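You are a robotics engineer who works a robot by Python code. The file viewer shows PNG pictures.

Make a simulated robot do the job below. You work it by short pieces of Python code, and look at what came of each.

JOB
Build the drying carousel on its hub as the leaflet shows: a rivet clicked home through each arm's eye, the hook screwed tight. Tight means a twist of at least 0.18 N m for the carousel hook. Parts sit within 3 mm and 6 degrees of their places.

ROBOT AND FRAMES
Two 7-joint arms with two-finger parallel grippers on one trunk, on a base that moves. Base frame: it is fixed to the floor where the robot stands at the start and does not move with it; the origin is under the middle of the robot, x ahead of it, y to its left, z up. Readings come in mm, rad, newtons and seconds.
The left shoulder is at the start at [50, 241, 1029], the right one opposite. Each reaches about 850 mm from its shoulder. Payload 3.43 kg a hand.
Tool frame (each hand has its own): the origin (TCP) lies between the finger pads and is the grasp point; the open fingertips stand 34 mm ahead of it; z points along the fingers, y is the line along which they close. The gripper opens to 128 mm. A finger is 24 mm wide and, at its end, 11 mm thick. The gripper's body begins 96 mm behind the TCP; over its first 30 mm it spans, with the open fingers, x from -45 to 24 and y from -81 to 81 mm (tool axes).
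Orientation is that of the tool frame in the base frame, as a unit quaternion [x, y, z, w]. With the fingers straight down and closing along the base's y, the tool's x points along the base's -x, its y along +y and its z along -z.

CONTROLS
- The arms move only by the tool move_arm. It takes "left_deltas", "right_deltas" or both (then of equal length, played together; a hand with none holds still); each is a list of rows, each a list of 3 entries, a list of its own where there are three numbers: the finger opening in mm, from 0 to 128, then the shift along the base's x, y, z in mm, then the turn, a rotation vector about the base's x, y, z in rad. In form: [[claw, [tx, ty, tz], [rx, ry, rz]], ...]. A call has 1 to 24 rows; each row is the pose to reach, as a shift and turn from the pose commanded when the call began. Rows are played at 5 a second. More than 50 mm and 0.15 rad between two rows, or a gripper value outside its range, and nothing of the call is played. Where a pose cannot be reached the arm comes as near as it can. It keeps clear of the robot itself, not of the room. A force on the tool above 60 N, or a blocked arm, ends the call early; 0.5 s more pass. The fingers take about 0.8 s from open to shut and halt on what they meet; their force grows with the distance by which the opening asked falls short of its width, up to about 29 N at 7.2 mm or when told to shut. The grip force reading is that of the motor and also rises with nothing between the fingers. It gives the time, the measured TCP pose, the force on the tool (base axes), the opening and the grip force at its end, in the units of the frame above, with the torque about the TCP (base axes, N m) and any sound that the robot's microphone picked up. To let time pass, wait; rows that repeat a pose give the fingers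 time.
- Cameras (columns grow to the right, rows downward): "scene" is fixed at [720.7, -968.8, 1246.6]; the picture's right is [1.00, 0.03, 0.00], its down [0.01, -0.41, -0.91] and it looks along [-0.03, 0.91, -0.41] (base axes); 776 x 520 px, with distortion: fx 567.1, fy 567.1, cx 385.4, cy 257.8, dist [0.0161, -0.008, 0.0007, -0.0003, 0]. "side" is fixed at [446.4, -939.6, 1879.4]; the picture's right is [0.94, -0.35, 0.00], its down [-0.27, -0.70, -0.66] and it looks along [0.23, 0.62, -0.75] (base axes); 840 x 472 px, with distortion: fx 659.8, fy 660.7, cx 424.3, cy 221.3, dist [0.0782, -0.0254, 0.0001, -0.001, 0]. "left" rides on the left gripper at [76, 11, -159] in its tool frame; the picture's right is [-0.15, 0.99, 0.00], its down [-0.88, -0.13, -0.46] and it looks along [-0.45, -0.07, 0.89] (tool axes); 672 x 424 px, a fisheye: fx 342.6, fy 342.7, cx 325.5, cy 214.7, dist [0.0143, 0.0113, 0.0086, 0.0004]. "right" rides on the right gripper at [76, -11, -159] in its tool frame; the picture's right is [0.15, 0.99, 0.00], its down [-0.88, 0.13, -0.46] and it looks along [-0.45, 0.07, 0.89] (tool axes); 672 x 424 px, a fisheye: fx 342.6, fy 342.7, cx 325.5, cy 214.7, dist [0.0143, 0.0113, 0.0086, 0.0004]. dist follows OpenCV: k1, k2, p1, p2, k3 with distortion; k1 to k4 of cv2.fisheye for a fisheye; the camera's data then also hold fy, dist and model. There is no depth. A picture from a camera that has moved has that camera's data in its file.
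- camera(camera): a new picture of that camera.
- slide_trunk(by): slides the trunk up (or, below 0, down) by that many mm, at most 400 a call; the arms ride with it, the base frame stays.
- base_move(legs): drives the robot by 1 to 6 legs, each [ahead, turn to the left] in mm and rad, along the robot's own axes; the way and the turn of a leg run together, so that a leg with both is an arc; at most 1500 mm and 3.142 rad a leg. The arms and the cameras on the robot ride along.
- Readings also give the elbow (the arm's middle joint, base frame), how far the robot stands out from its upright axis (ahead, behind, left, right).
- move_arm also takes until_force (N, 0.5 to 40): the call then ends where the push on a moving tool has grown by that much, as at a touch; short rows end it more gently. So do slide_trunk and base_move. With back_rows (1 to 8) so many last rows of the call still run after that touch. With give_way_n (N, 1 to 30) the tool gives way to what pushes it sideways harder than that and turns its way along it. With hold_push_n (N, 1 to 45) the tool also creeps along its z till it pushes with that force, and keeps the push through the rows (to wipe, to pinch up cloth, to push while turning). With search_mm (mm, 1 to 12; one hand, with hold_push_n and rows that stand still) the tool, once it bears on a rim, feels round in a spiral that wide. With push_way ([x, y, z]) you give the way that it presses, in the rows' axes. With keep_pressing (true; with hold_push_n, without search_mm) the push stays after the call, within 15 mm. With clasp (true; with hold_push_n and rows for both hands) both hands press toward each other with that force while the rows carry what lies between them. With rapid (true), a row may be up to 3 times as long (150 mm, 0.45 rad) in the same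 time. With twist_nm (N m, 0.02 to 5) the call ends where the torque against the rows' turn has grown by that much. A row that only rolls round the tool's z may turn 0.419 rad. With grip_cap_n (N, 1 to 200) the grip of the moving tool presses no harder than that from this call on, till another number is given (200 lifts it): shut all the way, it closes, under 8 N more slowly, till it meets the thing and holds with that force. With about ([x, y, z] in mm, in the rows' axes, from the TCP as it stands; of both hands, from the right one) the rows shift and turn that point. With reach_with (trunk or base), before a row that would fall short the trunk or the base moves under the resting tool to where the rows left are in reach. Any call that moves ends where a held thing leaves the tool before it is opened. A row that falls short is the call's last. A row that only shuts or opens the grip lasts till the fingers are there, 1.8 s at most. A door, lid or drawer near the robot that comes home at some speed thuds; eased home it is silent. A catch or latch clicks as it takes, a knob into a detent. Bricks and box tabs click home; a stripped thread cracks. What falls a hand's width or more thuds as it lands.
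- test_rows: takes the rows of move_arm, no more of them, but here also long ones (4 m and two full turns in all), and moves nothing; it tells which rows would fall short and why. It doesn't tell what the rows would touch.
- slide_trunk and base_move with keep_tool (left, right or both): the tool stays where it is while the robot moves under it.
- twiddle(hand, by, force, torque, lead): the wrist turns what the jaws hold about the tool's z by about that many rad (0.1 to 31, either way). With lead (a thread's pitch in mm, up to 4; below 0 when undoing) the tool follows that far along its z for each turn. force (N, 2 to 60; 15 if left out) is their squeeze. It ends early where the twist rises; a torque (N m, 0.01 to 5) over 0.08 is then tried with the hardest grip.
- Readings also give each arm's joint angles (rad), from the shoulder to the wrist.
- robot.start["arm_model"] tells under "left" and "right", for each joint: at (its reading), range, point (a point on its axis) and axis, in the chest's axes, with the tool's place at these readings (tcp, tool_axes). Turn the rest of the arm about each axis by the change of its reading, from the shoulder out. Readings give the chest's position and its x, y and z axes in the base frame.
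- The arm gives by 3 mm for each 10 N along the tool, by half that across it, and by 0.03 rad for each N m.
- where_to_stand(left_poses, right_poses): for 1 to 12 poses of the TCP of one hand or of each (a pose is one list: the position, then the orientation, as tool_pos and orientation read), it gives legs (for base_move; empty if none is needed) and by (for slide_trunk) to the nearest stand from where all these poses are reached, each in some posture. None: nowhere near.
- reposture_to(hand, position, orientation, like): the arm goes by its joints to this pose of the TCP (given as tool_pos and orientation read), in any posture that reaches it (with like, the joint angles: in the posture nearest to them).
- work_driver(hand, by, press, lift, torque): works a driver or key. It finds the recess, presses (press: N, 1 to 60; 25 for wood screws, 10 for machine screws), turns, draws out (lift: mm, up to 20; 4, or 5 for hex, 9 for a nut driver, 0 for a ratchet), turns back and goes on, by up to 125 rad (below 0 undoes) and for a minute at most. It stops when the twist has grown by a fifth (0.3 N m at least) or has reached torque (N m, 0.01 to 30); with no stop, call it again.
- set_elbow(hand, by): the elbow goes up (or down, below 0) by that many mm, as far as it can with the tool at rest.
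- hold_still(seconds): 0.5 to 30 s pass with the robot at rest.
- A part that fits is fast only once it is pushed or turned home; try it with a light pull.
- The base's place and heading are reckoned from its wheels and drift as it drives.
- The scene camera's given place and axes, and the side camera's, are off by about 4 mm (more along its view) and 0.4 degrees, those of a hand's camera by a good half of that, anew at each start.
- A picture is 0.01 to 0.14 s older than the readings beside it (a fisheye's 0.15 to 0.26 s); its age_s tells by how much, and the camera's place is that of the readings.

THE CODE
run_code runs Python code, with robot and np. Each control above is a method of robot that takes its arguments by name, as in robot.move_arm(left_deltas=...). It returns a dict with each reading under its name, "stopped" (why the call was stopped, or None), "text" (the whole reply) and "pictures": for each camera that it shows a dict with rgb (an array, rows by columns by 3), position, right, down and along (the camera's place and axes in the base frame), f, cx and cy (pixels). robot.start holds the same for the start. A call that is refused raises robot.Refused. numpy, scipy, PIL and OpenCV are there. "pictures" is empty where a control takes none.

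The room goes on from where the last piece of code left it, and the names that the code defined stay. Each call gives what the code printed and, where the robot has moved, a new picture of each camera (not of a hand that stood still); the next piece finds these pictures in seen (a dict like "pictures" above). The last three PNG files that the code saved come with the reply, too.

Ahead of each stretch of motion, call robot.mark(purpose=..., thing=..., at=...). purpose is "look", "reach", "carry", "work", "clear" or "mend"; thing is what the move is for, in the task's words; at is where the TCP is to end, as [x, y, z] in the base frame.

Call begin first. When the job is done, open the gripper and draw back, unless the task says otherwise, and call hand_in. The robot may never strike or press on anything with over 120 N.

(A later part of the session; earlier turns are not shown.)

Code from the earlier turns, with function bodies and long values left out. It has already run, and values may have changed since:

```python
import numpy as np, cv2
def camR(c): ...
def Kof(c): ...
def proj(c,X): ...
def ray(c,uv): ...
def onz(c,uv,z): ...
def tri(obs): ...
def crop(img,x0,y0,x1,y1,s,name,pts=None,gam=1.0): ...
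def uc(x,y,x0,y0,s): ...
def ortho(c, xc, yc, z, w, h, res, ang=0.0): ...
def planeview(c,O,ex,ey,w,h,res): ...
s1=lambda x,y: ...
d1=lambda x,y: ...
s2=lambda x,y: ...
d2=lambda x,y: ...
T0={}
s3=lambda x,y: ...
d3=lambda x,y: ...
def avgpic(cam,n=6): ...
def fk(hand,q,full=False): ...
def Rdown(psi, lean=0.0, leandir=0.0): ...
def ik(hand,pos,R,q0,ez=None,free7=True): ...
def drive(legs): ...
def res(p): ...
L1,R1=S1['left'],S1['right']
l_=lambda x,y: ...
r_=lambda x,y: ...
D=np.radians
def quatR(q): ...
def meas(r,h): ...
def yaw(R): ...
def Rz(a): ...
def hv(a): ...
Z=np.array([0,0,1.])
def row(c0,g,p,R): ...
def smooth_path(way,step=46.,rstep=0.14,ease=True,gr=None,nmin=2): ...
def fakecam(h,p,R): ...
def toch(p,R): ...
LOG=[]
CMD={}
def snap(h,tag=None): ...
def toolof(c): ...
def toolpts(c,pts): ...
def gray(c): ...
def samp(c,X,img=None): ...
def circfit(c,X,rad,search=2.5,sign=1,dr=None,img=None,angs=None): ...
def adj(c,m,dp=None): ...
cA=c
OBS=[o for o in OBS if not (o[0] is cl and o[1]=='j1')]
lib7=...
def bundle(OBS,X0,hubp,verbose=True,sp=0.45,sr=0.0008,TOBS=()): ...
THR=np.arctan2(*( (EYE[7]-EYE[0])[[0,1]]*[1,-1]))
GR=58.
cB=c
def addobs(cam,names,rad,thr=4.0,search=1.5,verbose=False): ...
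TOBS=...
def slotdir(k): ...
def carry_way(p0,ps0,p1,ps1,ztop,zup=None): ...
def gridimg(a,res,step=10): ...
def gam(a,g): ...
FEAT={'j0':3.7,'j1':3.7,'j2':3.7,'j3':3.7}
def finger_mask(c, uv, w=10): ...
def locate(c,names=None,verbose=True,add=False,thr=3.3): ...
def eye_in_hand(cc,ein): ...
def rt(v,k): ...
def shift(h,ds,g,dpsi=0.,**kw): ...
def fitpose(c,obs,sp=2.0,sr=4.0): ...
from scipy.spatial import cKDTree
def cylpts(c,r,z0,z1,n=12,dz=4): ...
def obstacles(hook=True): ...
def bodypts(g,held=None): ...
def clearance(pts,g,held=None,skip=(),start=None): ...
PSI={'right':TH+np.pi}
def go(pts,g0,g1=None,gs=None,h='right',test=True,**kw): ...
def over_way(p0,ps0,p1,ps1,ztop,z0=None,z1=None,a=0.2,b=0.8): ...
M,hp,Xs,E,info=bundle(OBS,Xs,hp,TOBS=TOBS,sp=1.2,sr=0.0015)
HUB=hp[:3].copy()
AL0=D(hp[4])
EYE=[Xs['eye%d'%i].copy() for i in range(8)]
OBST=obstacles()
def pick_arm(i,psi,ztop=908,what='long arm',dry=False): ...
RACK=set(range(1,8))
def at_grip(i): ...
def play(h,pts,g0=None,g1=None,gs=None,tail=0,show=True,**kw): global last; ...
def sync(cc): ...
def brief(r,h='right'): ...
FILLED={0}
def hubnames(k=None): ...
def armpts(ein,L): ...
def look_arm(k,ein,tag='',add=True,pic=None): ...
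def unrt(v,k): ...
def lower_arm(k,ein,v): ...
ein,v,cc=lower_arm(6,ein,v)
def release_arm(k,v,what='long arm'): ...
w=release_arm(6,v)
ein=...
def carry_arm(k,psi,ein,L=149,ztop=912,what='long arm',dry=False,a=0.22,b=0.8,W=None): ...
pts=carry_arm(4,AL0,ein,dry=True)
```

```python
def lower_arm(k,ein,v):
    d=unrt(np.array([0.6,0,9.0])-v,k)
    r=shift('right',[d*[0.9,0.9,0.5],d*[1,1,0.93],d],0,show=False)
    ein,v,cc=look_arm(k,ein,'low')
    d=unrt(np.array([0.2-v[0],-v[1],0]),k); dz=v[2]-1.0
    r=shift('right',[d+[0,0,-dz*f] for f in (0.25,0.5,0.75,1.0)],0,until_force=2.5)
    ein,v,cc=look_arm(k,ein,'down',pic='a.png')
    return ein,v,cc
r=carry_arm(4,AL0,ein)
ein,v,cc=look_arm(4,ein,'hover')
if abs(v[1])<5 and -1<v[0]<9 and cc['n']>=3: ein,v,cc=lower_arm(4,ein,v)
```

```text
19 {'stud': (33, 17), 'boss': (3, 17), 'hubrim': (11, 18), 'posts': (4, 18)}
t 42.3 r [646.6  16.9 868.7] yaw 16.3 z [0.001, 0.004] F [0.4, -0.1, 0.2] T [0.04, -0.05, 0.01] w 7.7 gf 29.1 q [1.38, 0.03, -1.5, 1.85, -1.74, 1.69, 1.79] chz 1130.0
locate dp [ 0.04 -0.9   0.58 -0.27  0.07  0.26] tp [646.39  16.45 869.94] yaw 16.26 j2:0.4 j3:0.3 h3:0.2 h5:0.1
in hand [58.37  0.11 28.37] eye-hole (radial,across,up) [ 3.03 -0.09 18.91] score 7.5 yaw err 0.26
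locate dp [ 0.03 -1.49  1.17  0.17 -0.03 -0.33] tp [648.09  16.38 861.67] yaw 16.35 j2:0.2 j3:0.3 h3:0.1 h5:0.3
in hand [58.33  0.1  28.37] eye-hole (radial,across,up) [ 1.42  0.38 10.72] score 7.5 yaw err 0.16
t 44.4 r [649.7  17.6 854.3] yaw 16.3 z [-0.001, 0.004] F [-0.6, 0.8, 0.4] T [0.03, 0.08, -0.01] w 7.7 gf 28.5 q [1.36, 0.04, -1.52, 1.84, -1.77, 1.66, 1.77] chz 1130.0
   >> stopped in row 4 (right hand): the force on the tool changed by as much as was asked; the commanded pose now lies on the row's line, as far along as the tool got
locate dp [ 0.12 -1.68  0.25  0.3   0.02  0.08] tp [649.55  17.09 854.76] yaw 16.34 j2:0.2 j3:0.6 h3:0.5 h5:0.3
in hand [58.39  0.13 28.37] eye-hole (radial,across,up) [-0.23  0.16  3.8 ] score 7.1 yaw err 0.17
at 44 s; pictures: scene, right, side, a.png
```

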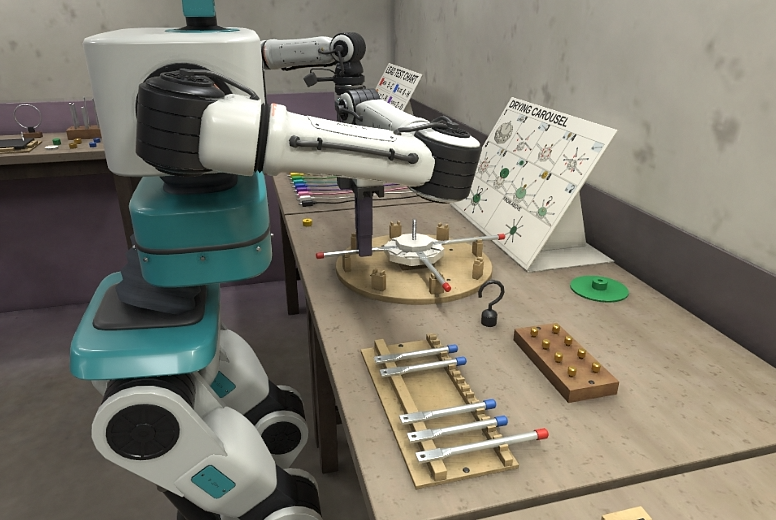

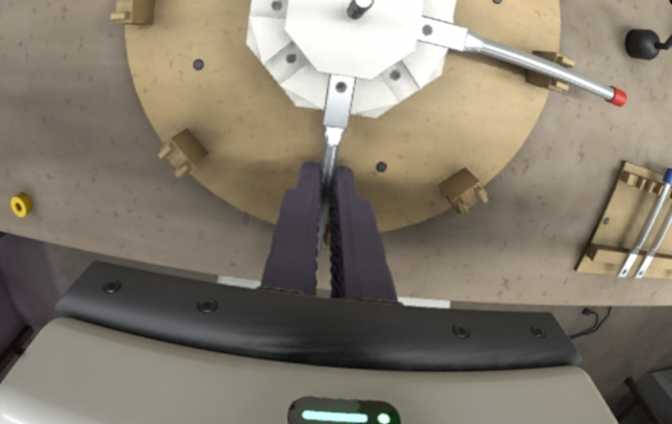

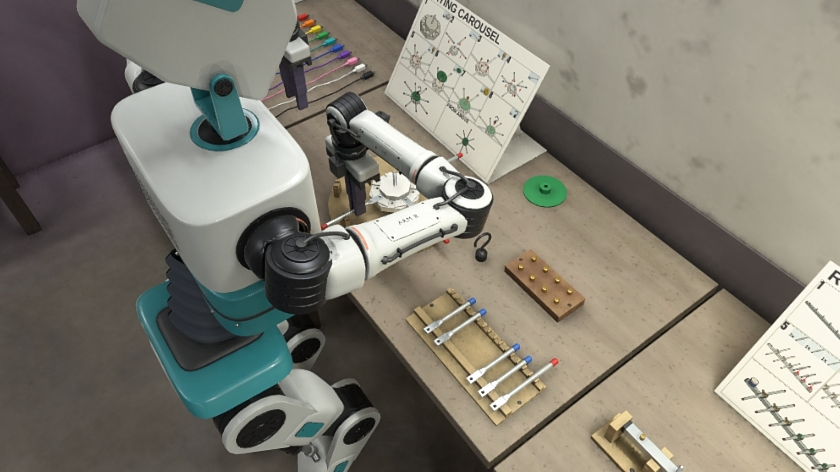

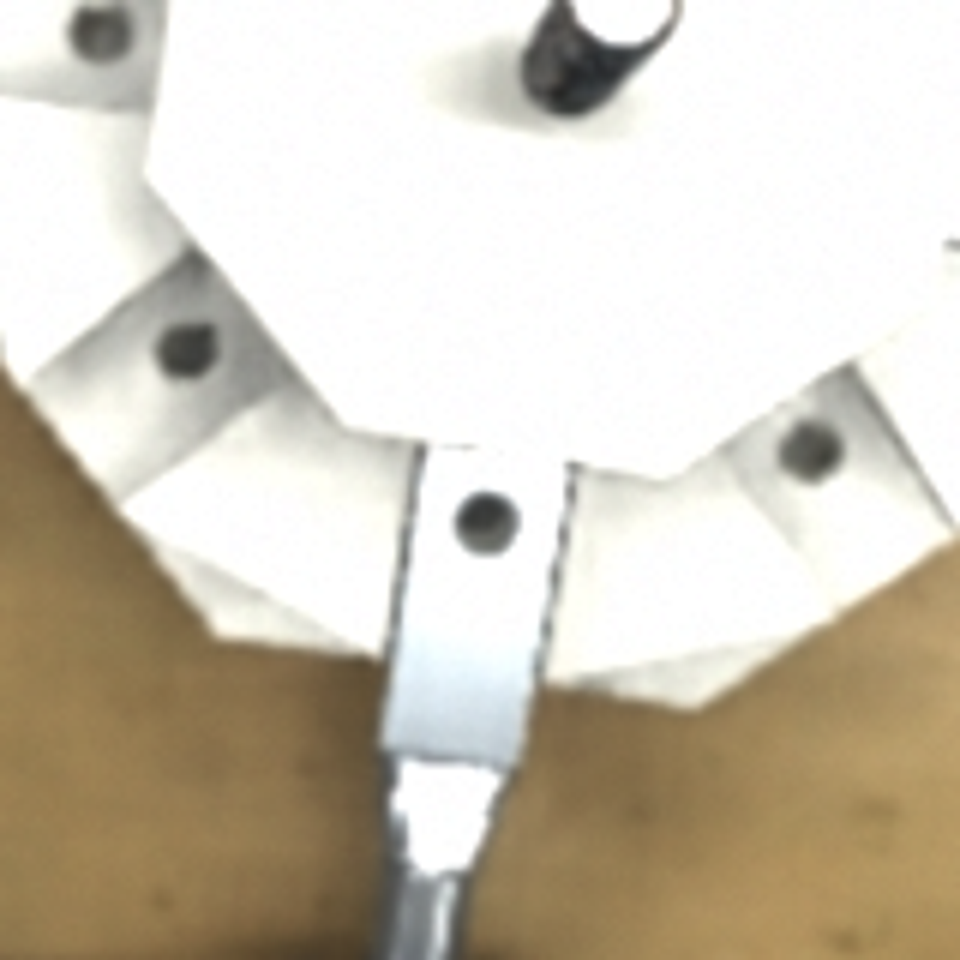

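```python
v4=v
Xs['ascr1']=T0['ascr1']+[1,4.5,-2.8]; FEAT['ascr1']=3.7
Xs['stud']=np.r_[HUB[:2],879.5]
tags={c.get('tag'):c for c in LOG}
for t in ('grip3','grip4'):
    names=['eye1','eye2','eye5','eye6','eye7','ascr0']+(['eye4'] if t=='grip3' else [])
    cc=locate(tags[t],names,add=True)
    C,uv,s=circfit(cc,Xs['ascr1'],3.7,search=4); print(t,C,s)
    if s>3: OBS.append((tags[t],'ascr1',uv,0.35))
cc=adj(R1,M['right']); cc['g']=gray(R1); C,uv,s=circfit(cc,Xs['ascr1'],3.7,search=4); print(C,s); OBS.append((R1,'ascr1',uv,0.3))
for t in ('hover0','rel0','arm6 hover','arm6 low','arm6 down','rel6','arm4 hover'):
    c=tags[t]; names=[o[1] for o in OBS if o[0] is c]
    cc=locate(c,names,verbose=False)
    C,uv,s=circfit(cc,Xs['stud'],3.0,search=3,sign=-1,dr=0.6); print(t,C,uv,round(s,1))
    if s>5 and uv[1]>8: OBS.append((c,'stud',uv,0.25))
OBS.append((L1,'stud',np.array(uc(566,583,290,30,9)),0.3)); OBS.append((R1,'stud',np.array(uc(692,701,460,65,6)),0.6))
lib7=lib7.replace("r.append((dp/[sp,sp,sp,sr,sr,sr]).ravel())","r.append((dp/np.array([[sp,sp,sp*(4 if any(w in str(c.get('tag')) for w in ('rel','low','hover')) else 1),sr,sr,sr] for c in cams])).ravel())")
exec(lib7)
import time; t0=time.time()
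M,hp,Xs,E,info=bundle(OBS,Xs,hp,TOBS=TOBS,sp=0.8,sr=0.0012); print(time.time()-t0)
for k in ('stud','eye1','eye7','ascr0','ascr1','j0','j1','j2','j3','riv0','rscr0'): print(k,Xs[k])
```

```text
locate dp [ 0.21  0.28  0.01 -0.02  0.02  0.43] tp [ 762.09 -350.29  826.12] yaw -163.66 eye1:0.1 eye2:0.1 eye5:0.1 eye6:0.3 eye7:0.0 ascr0:0.3 eye4:0.1
grip3 [ 794.25 -491.43  784.99] 4.762753120558056
locate dp [-0.03 -0.27  0.27  0.08  0.04  0.24] tp [ 775.24 -380.01  828.9 ] yaw -163.89 eye1:0.2 eye2:0.1 eye5:0.1 eye6:0.2 eye7:0.1 ascr0:0.2
grip4 [ 794.08 -491.07  784.99] 4.74178378401637
[ 793.92 -491.78  784.99] 4.183206386409147
hover0 [743.9   45.04 879.5 ] [362.76   5.09] 6.2
rel0 [744.01  45.46 879.5 ] [358.43   5.77] 6.7
arm6 hover [743.65  45.04 879.5 ] [354.87   6.19] 6.8
arm6 low [744.3   44.87 879.5 ] [361.63   5.49] 6.0
arm6 down [744.25  45.   879.5 ] [364.24   8.81] 8.3
rel6 [744.15  44.98 879.5 ] [357.86  15.41] 7.4
arm4 hover [744.22  44.47 879.5 ] [361.7   -3.32] 5.6
mount R [-0.05  0.37  1.23 -0.58 -1.25 -0.42] +- [0.38 0.27 0.48 1.07 1.61 1.21]
mount L [ 0.29  3.28 -0.69  2.52  0.89  1.03] +- [0.99 0.96 0.96 1.88 2.09 1.49]
hub [743.93  45.95 822.34  40.27  16.47] +- [0.27 0.27 0.79 0.11 0.08]
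right None 30 rms 0.13 [-0.14  0.87  0.53  0.3   0.18 -0.52]
right over r0 11 rms 0.10 [-0.26  0.1  -0.75 -0.2   0.12  0.7 ]
left None 32 rms 0.14 [ 0.38  0.28 -0.14 -0.12 -0.15  0.27]
left park 3 rms 0.12 [-0.52  0.04  0.23 -0.23  0.13 -0.43]
right r0 low 10 rms 0.10 [-0.46  0.1   0.01  0.32  0.08  0.17]
right r0 grip 6 rms 0.14 [-0.26 -0.4   0.29 -0.07  0.04 -0.37]
right hover0 5 rms 0.30 [-1.52 -0.01 -0.38 -0.55  0.14 -0.46]
right low0 5 rms 0.15 [ 1.52 -0.18  2.68  0.27 -0.21 -0.27]
right down0 5 rms 0.15 [ 0.61  0.96  0.41 -0.07 -0.17 -0.48]
right rel0 6 rms 0.21 [-0.32  1.11 -3.45  0.44 -0.15  0.14]
right arm6 hover 4 rms 0.23 [0.17 0.52 0.87 0.3  0.01 1.04]
right arm6 low 4 rms 0.12 [ 0.32 -0.92  1.29  0.03 -0.18 -0.59]
right arm6 down 5 rms 0.10 [ 1.04 -0.82 -0.79 -0.02 -0.36 -0.22]
right rel6 6 rms 0.13 [-0.35 -0.71 -4.66 -0.28  0.52  0.4 ]
right arm4 hover 4 rms 0.23 [ 0.05  0.17  0.55 -0.6   0.12  0.43]
right arm4 low 4 rms 0.10 [ 0.03 -0.41  1.18  0.08 -0.05 -0.55]
right arm4 down 4 rms 0.23 [ 0.12 -0.63  0.15  0.43  0.02  0.12]
right grip3 8 rms 0.07 [-0.01  0.34 -0.14 -0.01  0.06  0.43]
right grip4 7 rms 0.05 [-0.25 -0.28  0.17  0.03  0.01  0.15]
12.73245358467102
stud [744.03  45.54 881.15]
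eye1 [ 691.7  -303.95  800.2 ]
eye7 [ 746.45 -488.56  800.2 ]
ascr0 [ 721.04 -245.13  783.94]
ascr1 [ 793.52 -490.52  785.74]
j0 [821.78 108.73 790.88]
j1 [806.71 -31.92 790.87]
j2 [666.22 -16.82 790.85]
j3 [681.16 123.98 790.89]
riv0 [ 918.53 -236.    807.62]
rscr0 [ 930.63 -212.19  798.25]
at 44 s; pictures: none, as the robot has not moved
```

```python
lib7=lib7.replace("('rscr',0.1))","('rscr',0.1),('ascr',0.1))"); exec(lib7)
M,hp,Xs,E,info=bundle(OBS,Xs,hp,TOBS=TOBS,sp=0.8,sr=0.0012,verbose=False)
def refresh():
    global HUB,AL0,EYE,OBST
    HUB=hp[:3].copy(); AL0=D(hp[4]); EYE=[Xs['eye%d'%i].copy() for i in range(8)]
refresh(); print(hp,Xs['ascr1'],M['right'])
cc=locate(LOG[-1],hubnames(4)); sync(cc)
def release_rows(k,v):
    p=CMD['right'][0]+unrt(np.array([-v[0] if abs(v[0])>0.35 else 0,0,-0.6]),k); a=PSI['right']
    FILLED.add(k)
    return [(0,p,a),(0,p,a),(0,p+[0,0,1],a),(0,p+[0,0,16],a)],[0,22,22,22]
def let_go(k,v,what):
    pts,gs=release_rows(k,v)
    robot.mark(purpose="clear",thing=what,at=pts[-1][1].tolist())
    return go(pts,0,gs=gs,test=False)
def pick_arm(i,psi,ztop=908,what='long arm',dry=False,close=True):
    g=EYE[i]+GR*hv(THR); g[2]=825.0
    p0=CMD['right'][0]; big=abs(psi-PSI['right'])>1.7
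    W=over_way(p0,PSI['right'],g+[0,0,34],psi,ztop,z0=max(p0[2]+3,882),a=0.2,b=0.82)
    pts=smooth_path(W,step=46,rstep=0.2 if big else 0.143)
    pts+=[(1,g+[0,0,dz],psi) for dz in ((18,6,0,0) if close else (17,5,0.7,0))]
    print(len(pts),clearance(pts,22,start=CMD['right']))
    if dry: return pts
    robot.mark(purpose="reach",thing=what,at=g.tolist())
    return go(pts,22,gs=[22]*(len(pts)-1)+[0 if close else 22],**({'rapid':True} if big else {}))
r=let_go(4,v4,'long arm')
r=pick_arm(7,THR,close=False)
c=snap('right','pre7'); cc=locate(c,['eye%d'%j for j in RACK]+['ascr0','ascr1'])
C,uv,s=circfit(cc,EYE[7],3.1,search=3); print(C-EYE[7],cc['tR'].T@(C-cc['tp']),s)
crop(c['rgb'],230,0,450,310,4,'a.png',proj(cc,[EYE[j] for j in RACK]+[Xs['ascr1']]))
```

```text
[743.93  45.94 822.38  40.27  16.47] [ 794.09 -491.1   784.15] [-0.09  0.31  1.23 -0.   -0.   -0.  ]
locate dp [ 0.13 -0.62  0.19  0.24  0.01  0.07] tp [649.57  18.16 854.7 ] yaw 16.34 j2:0.1 j3:0.4 h3:0.4 h5:0.3
t 45.9 r [649.2  19.2 870.8] yaw 16.3 z [0.001, 0.006] F [0.4, -0.6, 0.1] T [-0.02, 0.02, -0.01] w 21.6 gf 0.1 q [1.38, 0.03, -1.49, 1.84, -1.74, 1.69, 1.78] chz 1130.0
17 {'hubrim': (33, 0), 'posts': (17, 0)}
t 49.6 r [ 802.2 -472.5  824.5] yaw 16.3 z [-0.001, 0.004] F [0.1, -0.5, -0.1] T [0.02, -0.03, -0.03] w 21.6 gf 0.0 q [1.18, 1.63, -1.43, 2.05, -1.66, 1.33, 0.41] chz 1130.9
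locate dp [0. 0. 0. 0. 0. 0.] tp [ 801.26 -472.57  824.46] yaw 16.37 
[0.88 1.   0.  ] [-56.06  -0.8   24.15] 1.4516281706358611
at 50 s; pictures: scene, right, side, a.png
```

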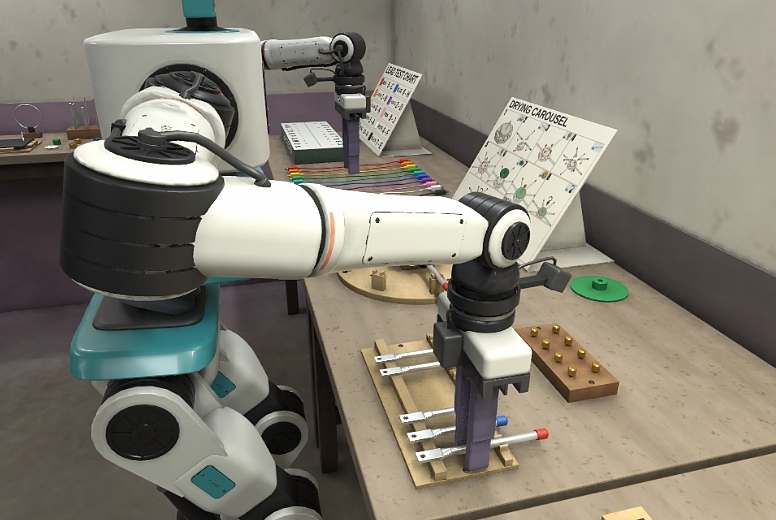

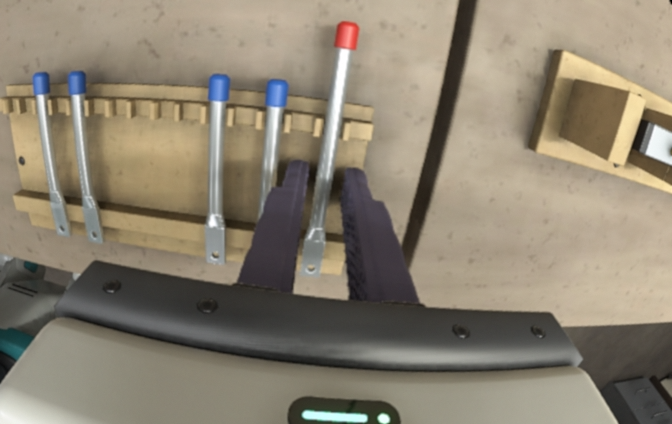

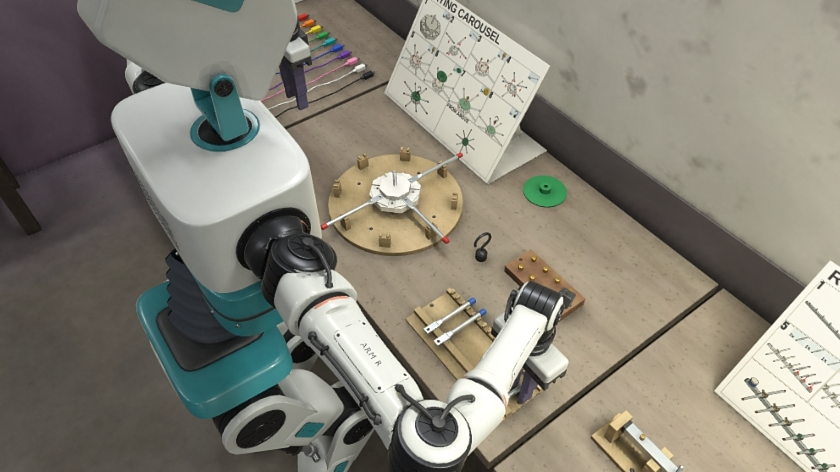

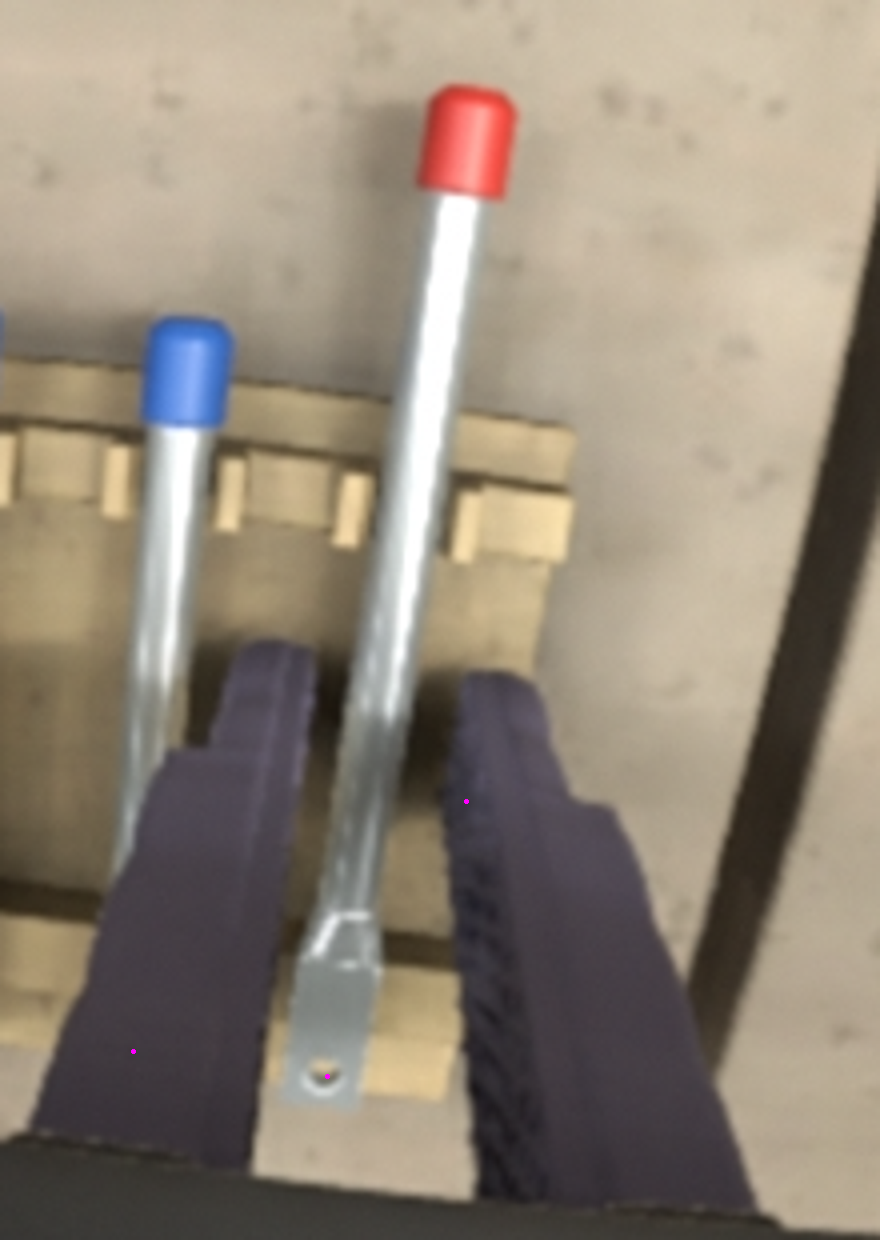

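```python
cpre=c
r=shift('right',[[0,0,0]],0)
RACK.discard(7)
c=snap('right','grip7'); cg=c
def capedges(cc,eye,dirv,L,col='r',ztube=3.0):
    # along-arm places of the cap's inner edge and of its tip, from the colour along the centre line
    a=np.asarray(cc['rgb'],float); im=(a[...,0]-a[...,1]) if col=='r' else (a[...,2]-a[...,0])
    s=np.arange(L-24,L+10,0.05); n=np.cross(Z,dirv); out=[]
    for zz in (ztube,-1.5):
        P_=eye+s[:,None]*dirv+zz*Z
        pr=np.mean([samp(cc,P_+k*n,im) for k in (-1,0,1)],0)
        mid=pr[(s>L-11)&(s<L-4)].mean(); lo=pr[s<L-20].mean(); hi=pr[s>L+6].mean()
        i0=np.argmax(pr>(mid+lo)/2); i1=len(s)-1-np.argmax(pr[::-1]>(mid+hi)/2)
        out.append((s[i0],s[i1]))
    return out[0][0],out[1][1]
def bcam(c):
    i=[j for j,d in enumerate(info['cams']) if d is c][0]; cc=adj(c,M[c['hand']],info['dp'][i]); cc['g']=gray(c); return cc
for nm,cam,ids in (('R1',R1,(0,3,4,7,1,2,5,6)),('A',cA,(0,3,1,2)),('B',cB,(0,3,4,2,5,6))):
    cc=bcam(cam); print(nm,[(i,np.round(capedges(cc,EYE[i],hv(THR),149 if i in(0,3,4,7) else 114,'r' if i in(0,3,4,7) else 'b'),1).tolist()) for i in ids])
for cam in (cpre,cg):
    cc=adj(cam,M['right']); print(cc['tp'],[(i,np.round(capedges(cc,EYE[i],hv(THR),149 if i in(0,3,4,7) else 114,'r' if i in(0,3,4,7) else 'b',3.7),1).tolist()) for i in (7,6,5,2,1)])
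    print(cc['tR'].T@(EYE[7]-cc['tp']))
cc=adj(cpre,M['right'])
gridimg(ortho(cc,*EYE[7][:2],EYE[7][2],30,30,0.05,THR),0.05,3).save('a.png')
gridimg(ortho(cc,*EYE[5][:2],EYE[5][2],30,30,0.05,THR),0.05,3).save('b.png')
```

```text
t 50.4 r [ 802.4 -471.7  824.4] yaw 16.4 z [-0.001, 0.004] F [0.5, 1.1, 0.0] T [0.0, -0.02, 0.06] w 7.4 gf 29.2 q [1.18, 1.63, -1.43, 2.05, -1.66, 1.33, 0.41] chz 1130.9
R1 [(0, [136.2, 150.8]), (3, [136.2, 150.8]), (4, [136.2, 150.6]), (7, [136.0, 150.6]), (1, [101.2, 115.3]), (2, [101.4, 115.7]), (5, [100.9, 115.4]), (6, [101.0, 115.4])]
A [(0, [136.5, 152.7]), (3, [136.4, 152.4]), (1, [101.4, 116.7]), (2, [101.4, 117.0])]
B [(0, [136.7, 153.6]), (3, [136.5, 153.4]), (4, [136.6, 152.9]), (2, [101.5, 117.3]), (5, [101.4, 117.0]), (6, [101.4, 117.0])]
[ 801.26 -472.57  824.46] [(7, [136.2, 151.0]), (6, [101.4, 115.3]), (5, [101.3, 115.2]), (2, [101.1, 115.0]), (1, [101.0, 114.9])]
[-57.18  -0.09  24.15]
[ 802.64 -471.84  826.08] [(7, [137.2, 152.0]), (6, [101.8, 116.0]), (5, [101.9, 115.9]), (2, [101.8, 115.7]), (1, [101.7, 115.6])]
[-58.7    0.17  25.79]
at 50 s; pictures: scene, right, side, a.png, b.png
```

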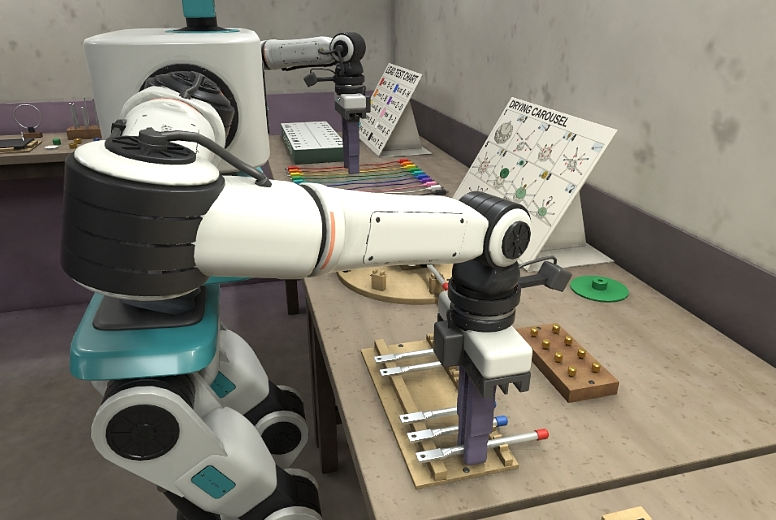

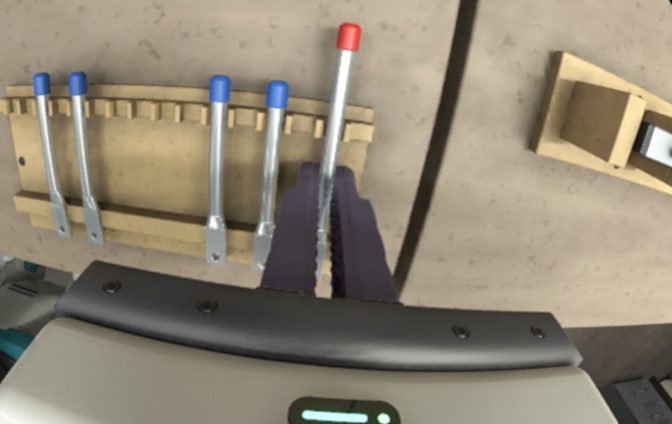

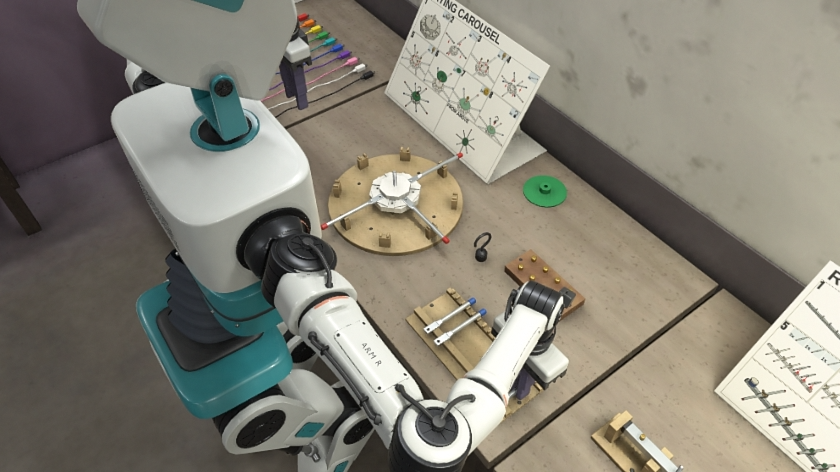

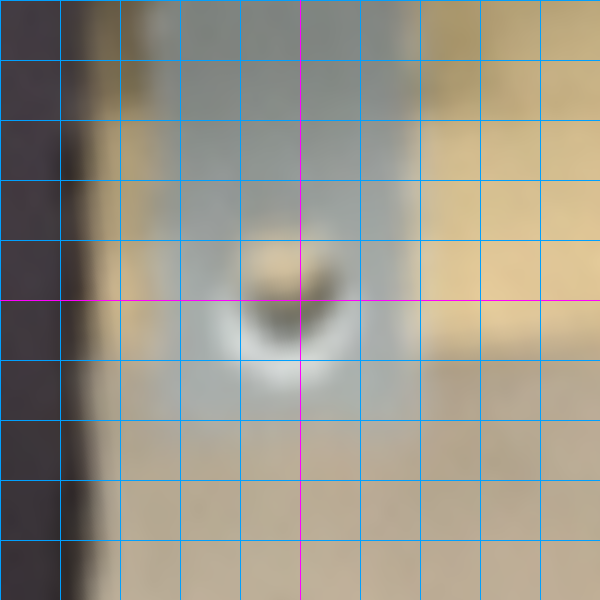

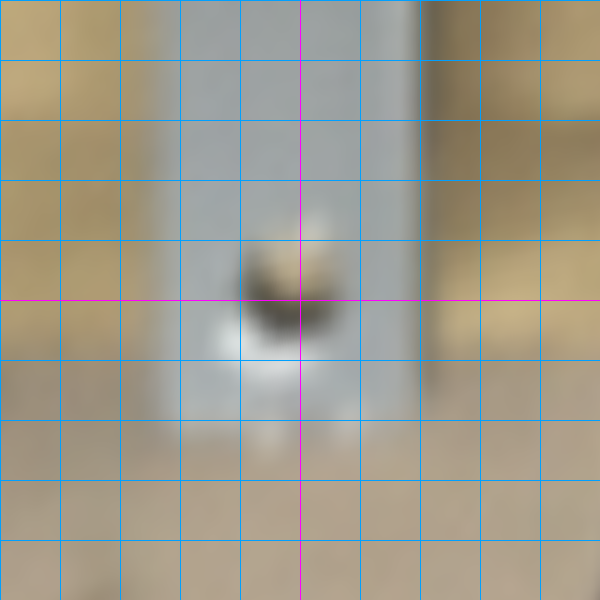

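```python
ein=np.array([-57.7,0.0,24.3])
CMD['right']=(np.array([802.0,-472.2,824.6]),CMD['right'][1])
def boxpts(x0,x1,y0,y1,z0,z1,s=8): return [[x,y,z] for x in np.linspace(x0,x1,int((x1-x0)/s)+2) for y in np.linspace(y0,y1,int((y1-y0)/s)+2) for z in np.linspace(z0,z1,int((z1-z0)/s)+2)]
def handcloud(h,g):
    yc=11 if h=='left' else -11
    return np.array(boxpts(-45,24,-81,81,-126,-96)+boxpts(-55,40,-65,65,-200,-126)+boxpts(60,108,yc-22,yc+22,-195,-148)+boxpts(-12,12,-g/2-18,g/2+18,-96,34)+boxpts(-50,50,-50,50,-290,-200,14))
def handgap(pts,g=10):
    pL,RL=CMD['left']; T=cKDTree(handcloud('left',44)@RL.T+pL); B=handcloud('right',g)
    return min((round(float(T.query(B@(Rdown(a) if np.ndim(a)==0 else a).T+p)[0].min())),j) for j,(_,p,a) in enumerate(pts))
W2=lambda p0,t:[[*p0,PSI['right']],[p0[0],p0[1],p0[2]+32,PSI['right']],[*(p0+0.2*(t-p0))[:2],915,D(30)],[*(p0+0.7*(t-p0))[:2]+[-12,0],932,D(85)],[*(p0+0.93*(t-p0))[:2],927,D(104)],[t[0],t[1],t[2]+22,AL0+np.pi/2],[*t,AL0+np.pi/2]]
pts=carry_arm(2,AL0+np.pi/2,ein,L=151,dry=True,W=W2); print(handgap(pts))
for t,p,a in pts: print(p.round(),round(np.degrees(a)),(p+Rdown(a)@[-65,0,27]).round())
print(robot.test_rows(right_deltas=[row(CMD['right'],0,p,Rdown(a)) for _,p,a in pts])['text'])
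```

```text
18 {'stud': (14, 14), 'boss': (4, 17), 'hubrim': (10, 17), 'posts': (4, 17), 'hook': (35, 6)}
(23, 15)
[ 802. -472.  850.] 16 [ 740. -491.  823.]
[ 799. -449.  885.] 19 [ 737. -470.  858.]
[ 793. -407.  902.] 23 [ 733. -433.  875.]
[ 787. -364.  913.] 28 [ 730. -394.  886.]
[ 780. -319.  918.] 34 [ 726. -356.  891.]
[ 771. -275.  922.] 42 [ 722. -318.  895.]
[ 762. -232.  926.] 50 [ 720. -281.  899.]
[ 753. -190.  928.] 58 [ 718. -245.  901.]
[ 745. -149.  930.] 66 [ 718. -209.  903.]
[ 737. -107.  931.] 74 [ 719. -169.  904.]
[731. -62. 932.] 82 [ 722. -126.  905.]
[728. -17. 932.] 89 [726. -82. 905.]
[725.  29. 931.] 96 [732. -36. 904.]
[723.  74. 929.] 102 [736.  10. 902.]
[719. 118. 920.] 105 [736.  55. 893.]
[715. 143. 885.] 106 [734.  81. 858.]
[715. 143. 865.] 106 [734.  81. 838.]
[715. 143. 865.] 106 [734.  81. 838.]
right hand would fall short: row 16, 17, 18 (row 16: the arm would meet the robot's body; short by 7.0 mm and 0.0 rad; no clear posture reaches the last pose from here; it does with the base 100.0 mm ahead and 0.0 to the left; it does with the tool turned by [0.122, 0.227, 0.0] rad about the base axes; with reach_with the robot looks for a place from which the rows are in reach)
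at 50 s; pictures: scene, side
```

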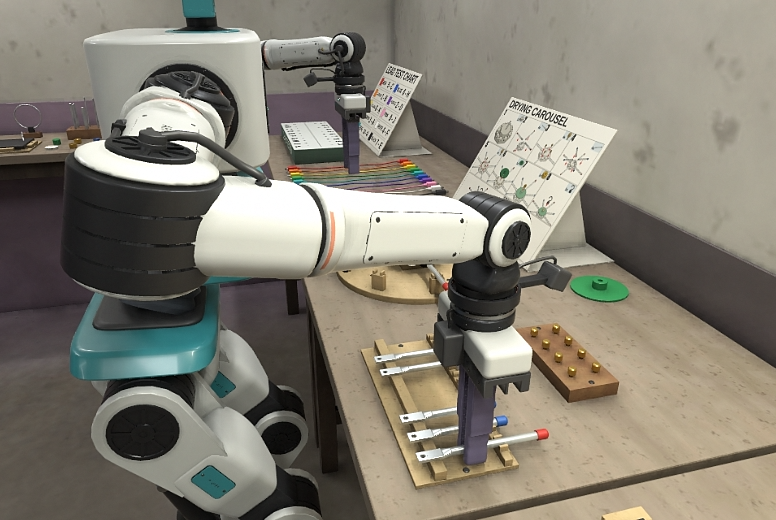

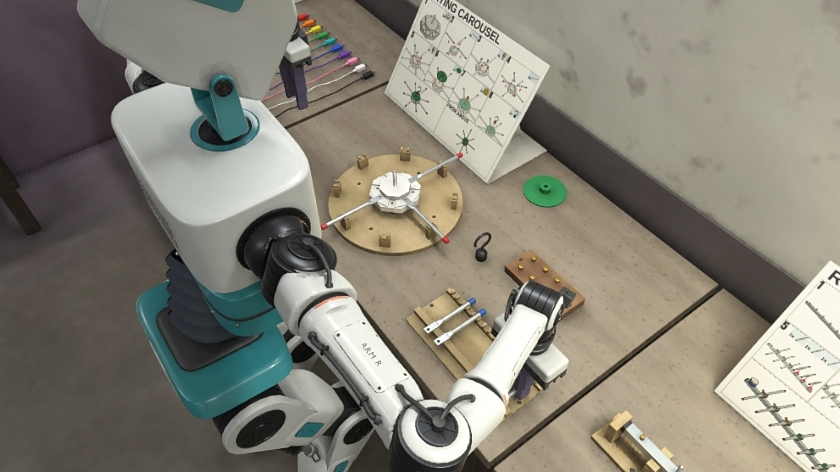

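```python
pL,RL=CMD['left']; pLn=np.array([572,372,930.])
n=len(pts)
rowsR=[row(CMD['right'],0,p,Rdown(a)) for _,p,a in pts]
rowsL=[row(CMD['left'],44,pL+(pLn-pL)*(lambda x:x*x*(3-2*x))(min(1,(j+1)/8)),RL) for j in range(n)]
t=robot.test_rows(right_deltas=rowsR,left_deltas=rowsL); print(t['text'])
def look_capside(k,ein,tag='',L0=136.2,col='r',pic=None):
    c=snap('right','arm%d %s'%(k,tag)); cc=locate(c,['j0','j1','j2','j3']); 
    if cc['n']>=2: sync(cc)
    R=cc['tR']; e=cc['tp']+R@ein
    s0,s1=capedges(cc,e,R[:,0],L0+13,col,3.7)
    e2=ein+[s0-L0,0,0]; e=cc['tp']+R@e2; v=rt(e-Xs['h%d'%k],k)
    dy=(slotdir(k)-yaw(R)+np.pi)%(2*np.pi)-np.pi
    print('in hand',e2,'eye-hole (radial,across,up)',v,'yaw err %.2f'%np.degrees(dy))
    return e2,v,cc
if 'every row' in t['text']:
    robot.mark(purpose="carry",thing="long arm",at=(pts[-1][1]-[0,0,14]-3.5*hv(slotdir(2))).tolist())
    r=robot.move_arm(right_deltas=rowsR,left_deltas=rowsL); brief(r); last=r
    CMD['right']=(pts[-1][1].copy(),Rdown(pts[-1][2])); PSI['right']=pts[-1][2]; CMD['left']=(pLn,RL)
    ein,v,cc=look_capside(2,ein,'hover')
    cl=snap('left','park2'); crop(cl['rgb'],0,130,200,330,5,'a.png',gam=1.3)
```

```text
right hand would fall short: row 16, 17, 18 (row 16: the arm would meet the robot's body; short by 7.0 mm and 0.0 rad; no clear posture reaches the last pose from here; it does with the base 100.0 mm ahead and 0.0 to the left; it does with the tool turned by [0.122, 0.227, 0.0] rad about the base axes; with reach_with the robot looks for a place from which the rows are in reach)
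at 50 s; pictures: scene, side
```

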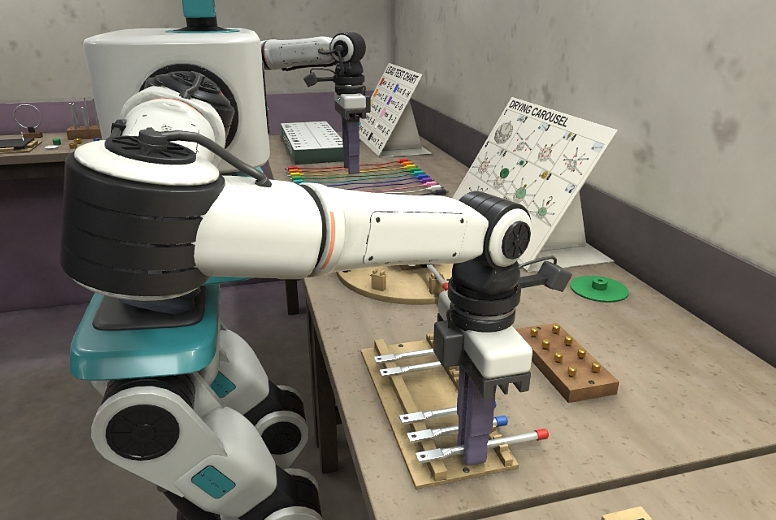

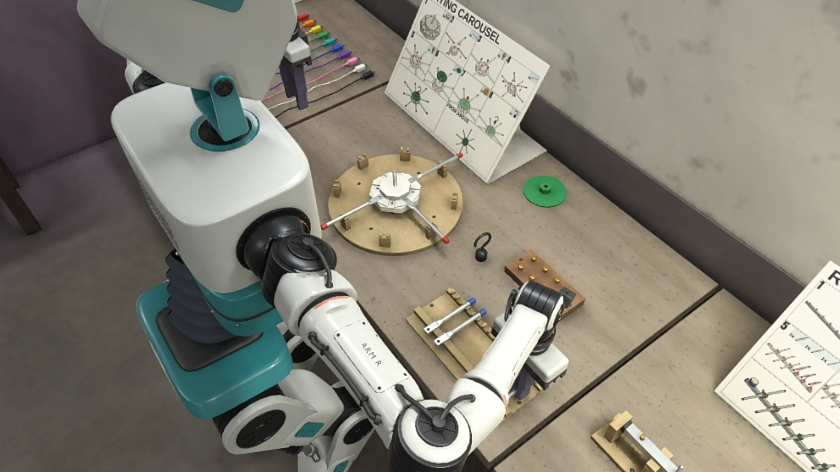

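```python
def tr(p,psi,via=None):
    rows=[row(CMD['right'],0,[780,-300,920],Rdown(D(30))),row(CMD['right'],0,[730,0,930],Rdown((psi+D(30))/2)),row(CMD['right'],0,p,Rdown(psi))]
    print(p,round(np.degrees(psi)),robot.test_rows(right_deltas=rows)['text'][:190])
tr([715,143,865],D(106.5)); tr([715,143,865],D(16.5)); tr([715,143,865],D(-30)); tr([715,170,865],D(16.5)); tr([715,140,850],D(106.5)); tr([735,143,865],D(106.5))
p3=HUB+101*hv(slotdir(3)); tr([*p3[:2].round(),860],D(151.5)); tr([*p3[:2].round(),860],D(-28.5))
p1=HUB+101*hv(slotdir(1)); tr([*p1[:2].round(),860],D(61.5))
```

```text
[715, 143, 865] 106 right hand would fall short: row 3 (row 3: the arm would meet the robot's body; short by 4.0 mm and 0.017 rad; no clear posture reaches the last pose from here; it does with the base 100.0 m
[715, 143, 865] 16 right hand would fall short: row 3 (row 3: the arm would meet the robot's body; short by 5.0 mm and 0.0 rad; no clear posture reaches the last pose from here; it does with the base 100.0 mm 
[715, 143, 865] -30 right hand would fall short: row 3 (row 3: the arm would meet the robot's body; short by 5.0 mm and 0.017 rad; no clear posture reaches the last pose from here; it does with the base 100.0 m
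[715, 170, 865] 16 right hand would fall short: row 3 (row 3: the arm would meet the robot's body; short by 33.0 mm and 0.017 rad; no clear posture reaches the last pose from here; it does with the tool turned
[715, 140, 850] 106 every row is in reach
[735, 143, 865] 106 right hand would fall short: row 3 (row 3: the arm would meet the robot's body; short by 4.0 mm and 0.017 rad; no clear posture reaches the last pose from here; it does with the base 100.0 m
[np.float64(655.0), np.float64(94.0), 860] 152 every row is in reach
[np.float64(655.0), np.float64(94.0), 860] -29 every row is in reach
[np.float64(792.0), np.float64(135.0), 860] 62 right hand would fall short: row 3 (row 3: the arm would meet the robot's body; short by 4.0 mm and 0.0 rad; no clear posture reaches the last pose from here; it does with the base 100.0 mm
at 50 s; pictures: scene, side
```

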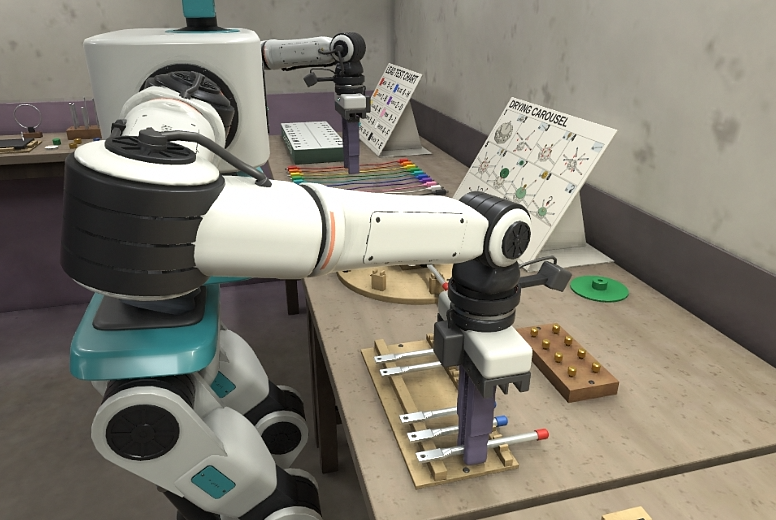

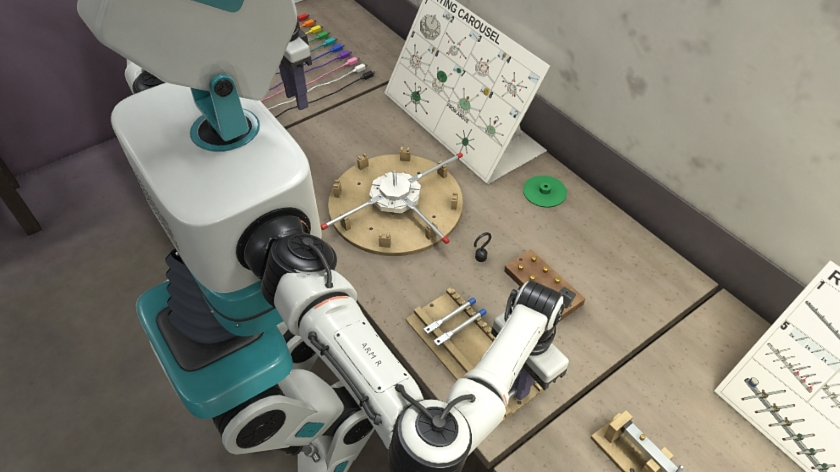

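```python
p0=CMD['right'][0]; t1=np.array([737,-45,932.])
W=[[*p0,PSI['right']],[p0[0],p0[1],p0[2]+32,PSI['right']],[*(p0+0.28*(t1-p0))[:2],915,D(32)],[*t1,D(84)]]
pts=smooth_path(W,step=46,rstep=0.143); print(len(pts),clearance(pts,8,armpts(ein,151),start=CMD['right']))
robot.mark(purpose="carry",thing="long arm",at=[715.5,140.0,850.0])
r=go(pts,0)
if r is not None and not r['stopped']:
    print(r['robot x, y, heading'])
    r=robot.base_move(legs=[[0,0.09]]); brief(r); brief(r,'left'); last=r; print(r['robot x, y, heading'],r['chest position'])
    c=snap('right','turned'); print(toolof(c)[0])
    cc=adj(c,M['right']); crop(c['rgb'],170,0,500,300,4,'a.png',proj(cc,[Xs[k] for k in ('j0','j1','j2','j3','stud','h1','h2','h3','h5','h7')]),gam=1.3)
```

```text
12 {'stud': (20, 11), 'hook': (34, 6)}
t 53.3 r [738.8 -46.5 933.8] yaw 83.7 z [-0.0, -0.003] F [0.3, 0.5, 0.7] T [0.02, 0.0, 0.01] w 7.4 gf 29.2 q [1.51, 0.3, -1.38, 1.86, -1.58, 1.76, 0.36] chz 1130.7
[371.5, -125.6, 0.269]
t 54.3 r [728.9 -14.6 933.9] yaw 88.7 z [0.0, 0.0] F [-0.6, -0.3, 0.0] T [-0.02, 0.05, -0.01] w 7.4 gf 29.3 q [1.51, 0.31, -1.38, 1.86, -1.58, 1.76, 0.36] chz 1130.7
t 54.3 l [559.5 348.7 930.7] yaw -158.7 z [0.002, -0.002] F [-0.1, -0.1, 0.3] T [0.03, 0.02, 0.01] w 43.6 gf 0.0 q [1.66, 1.48, -1.54, 2.14, -1.5, 1.67, -2.46] chz 1130.7
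[366.8, -130.3, 0.355] [369.3, -127.5, 1130.7]
[729.37 -13.39 933.87]
at 54 s; pictures: scene, right, left, side, a.png
```

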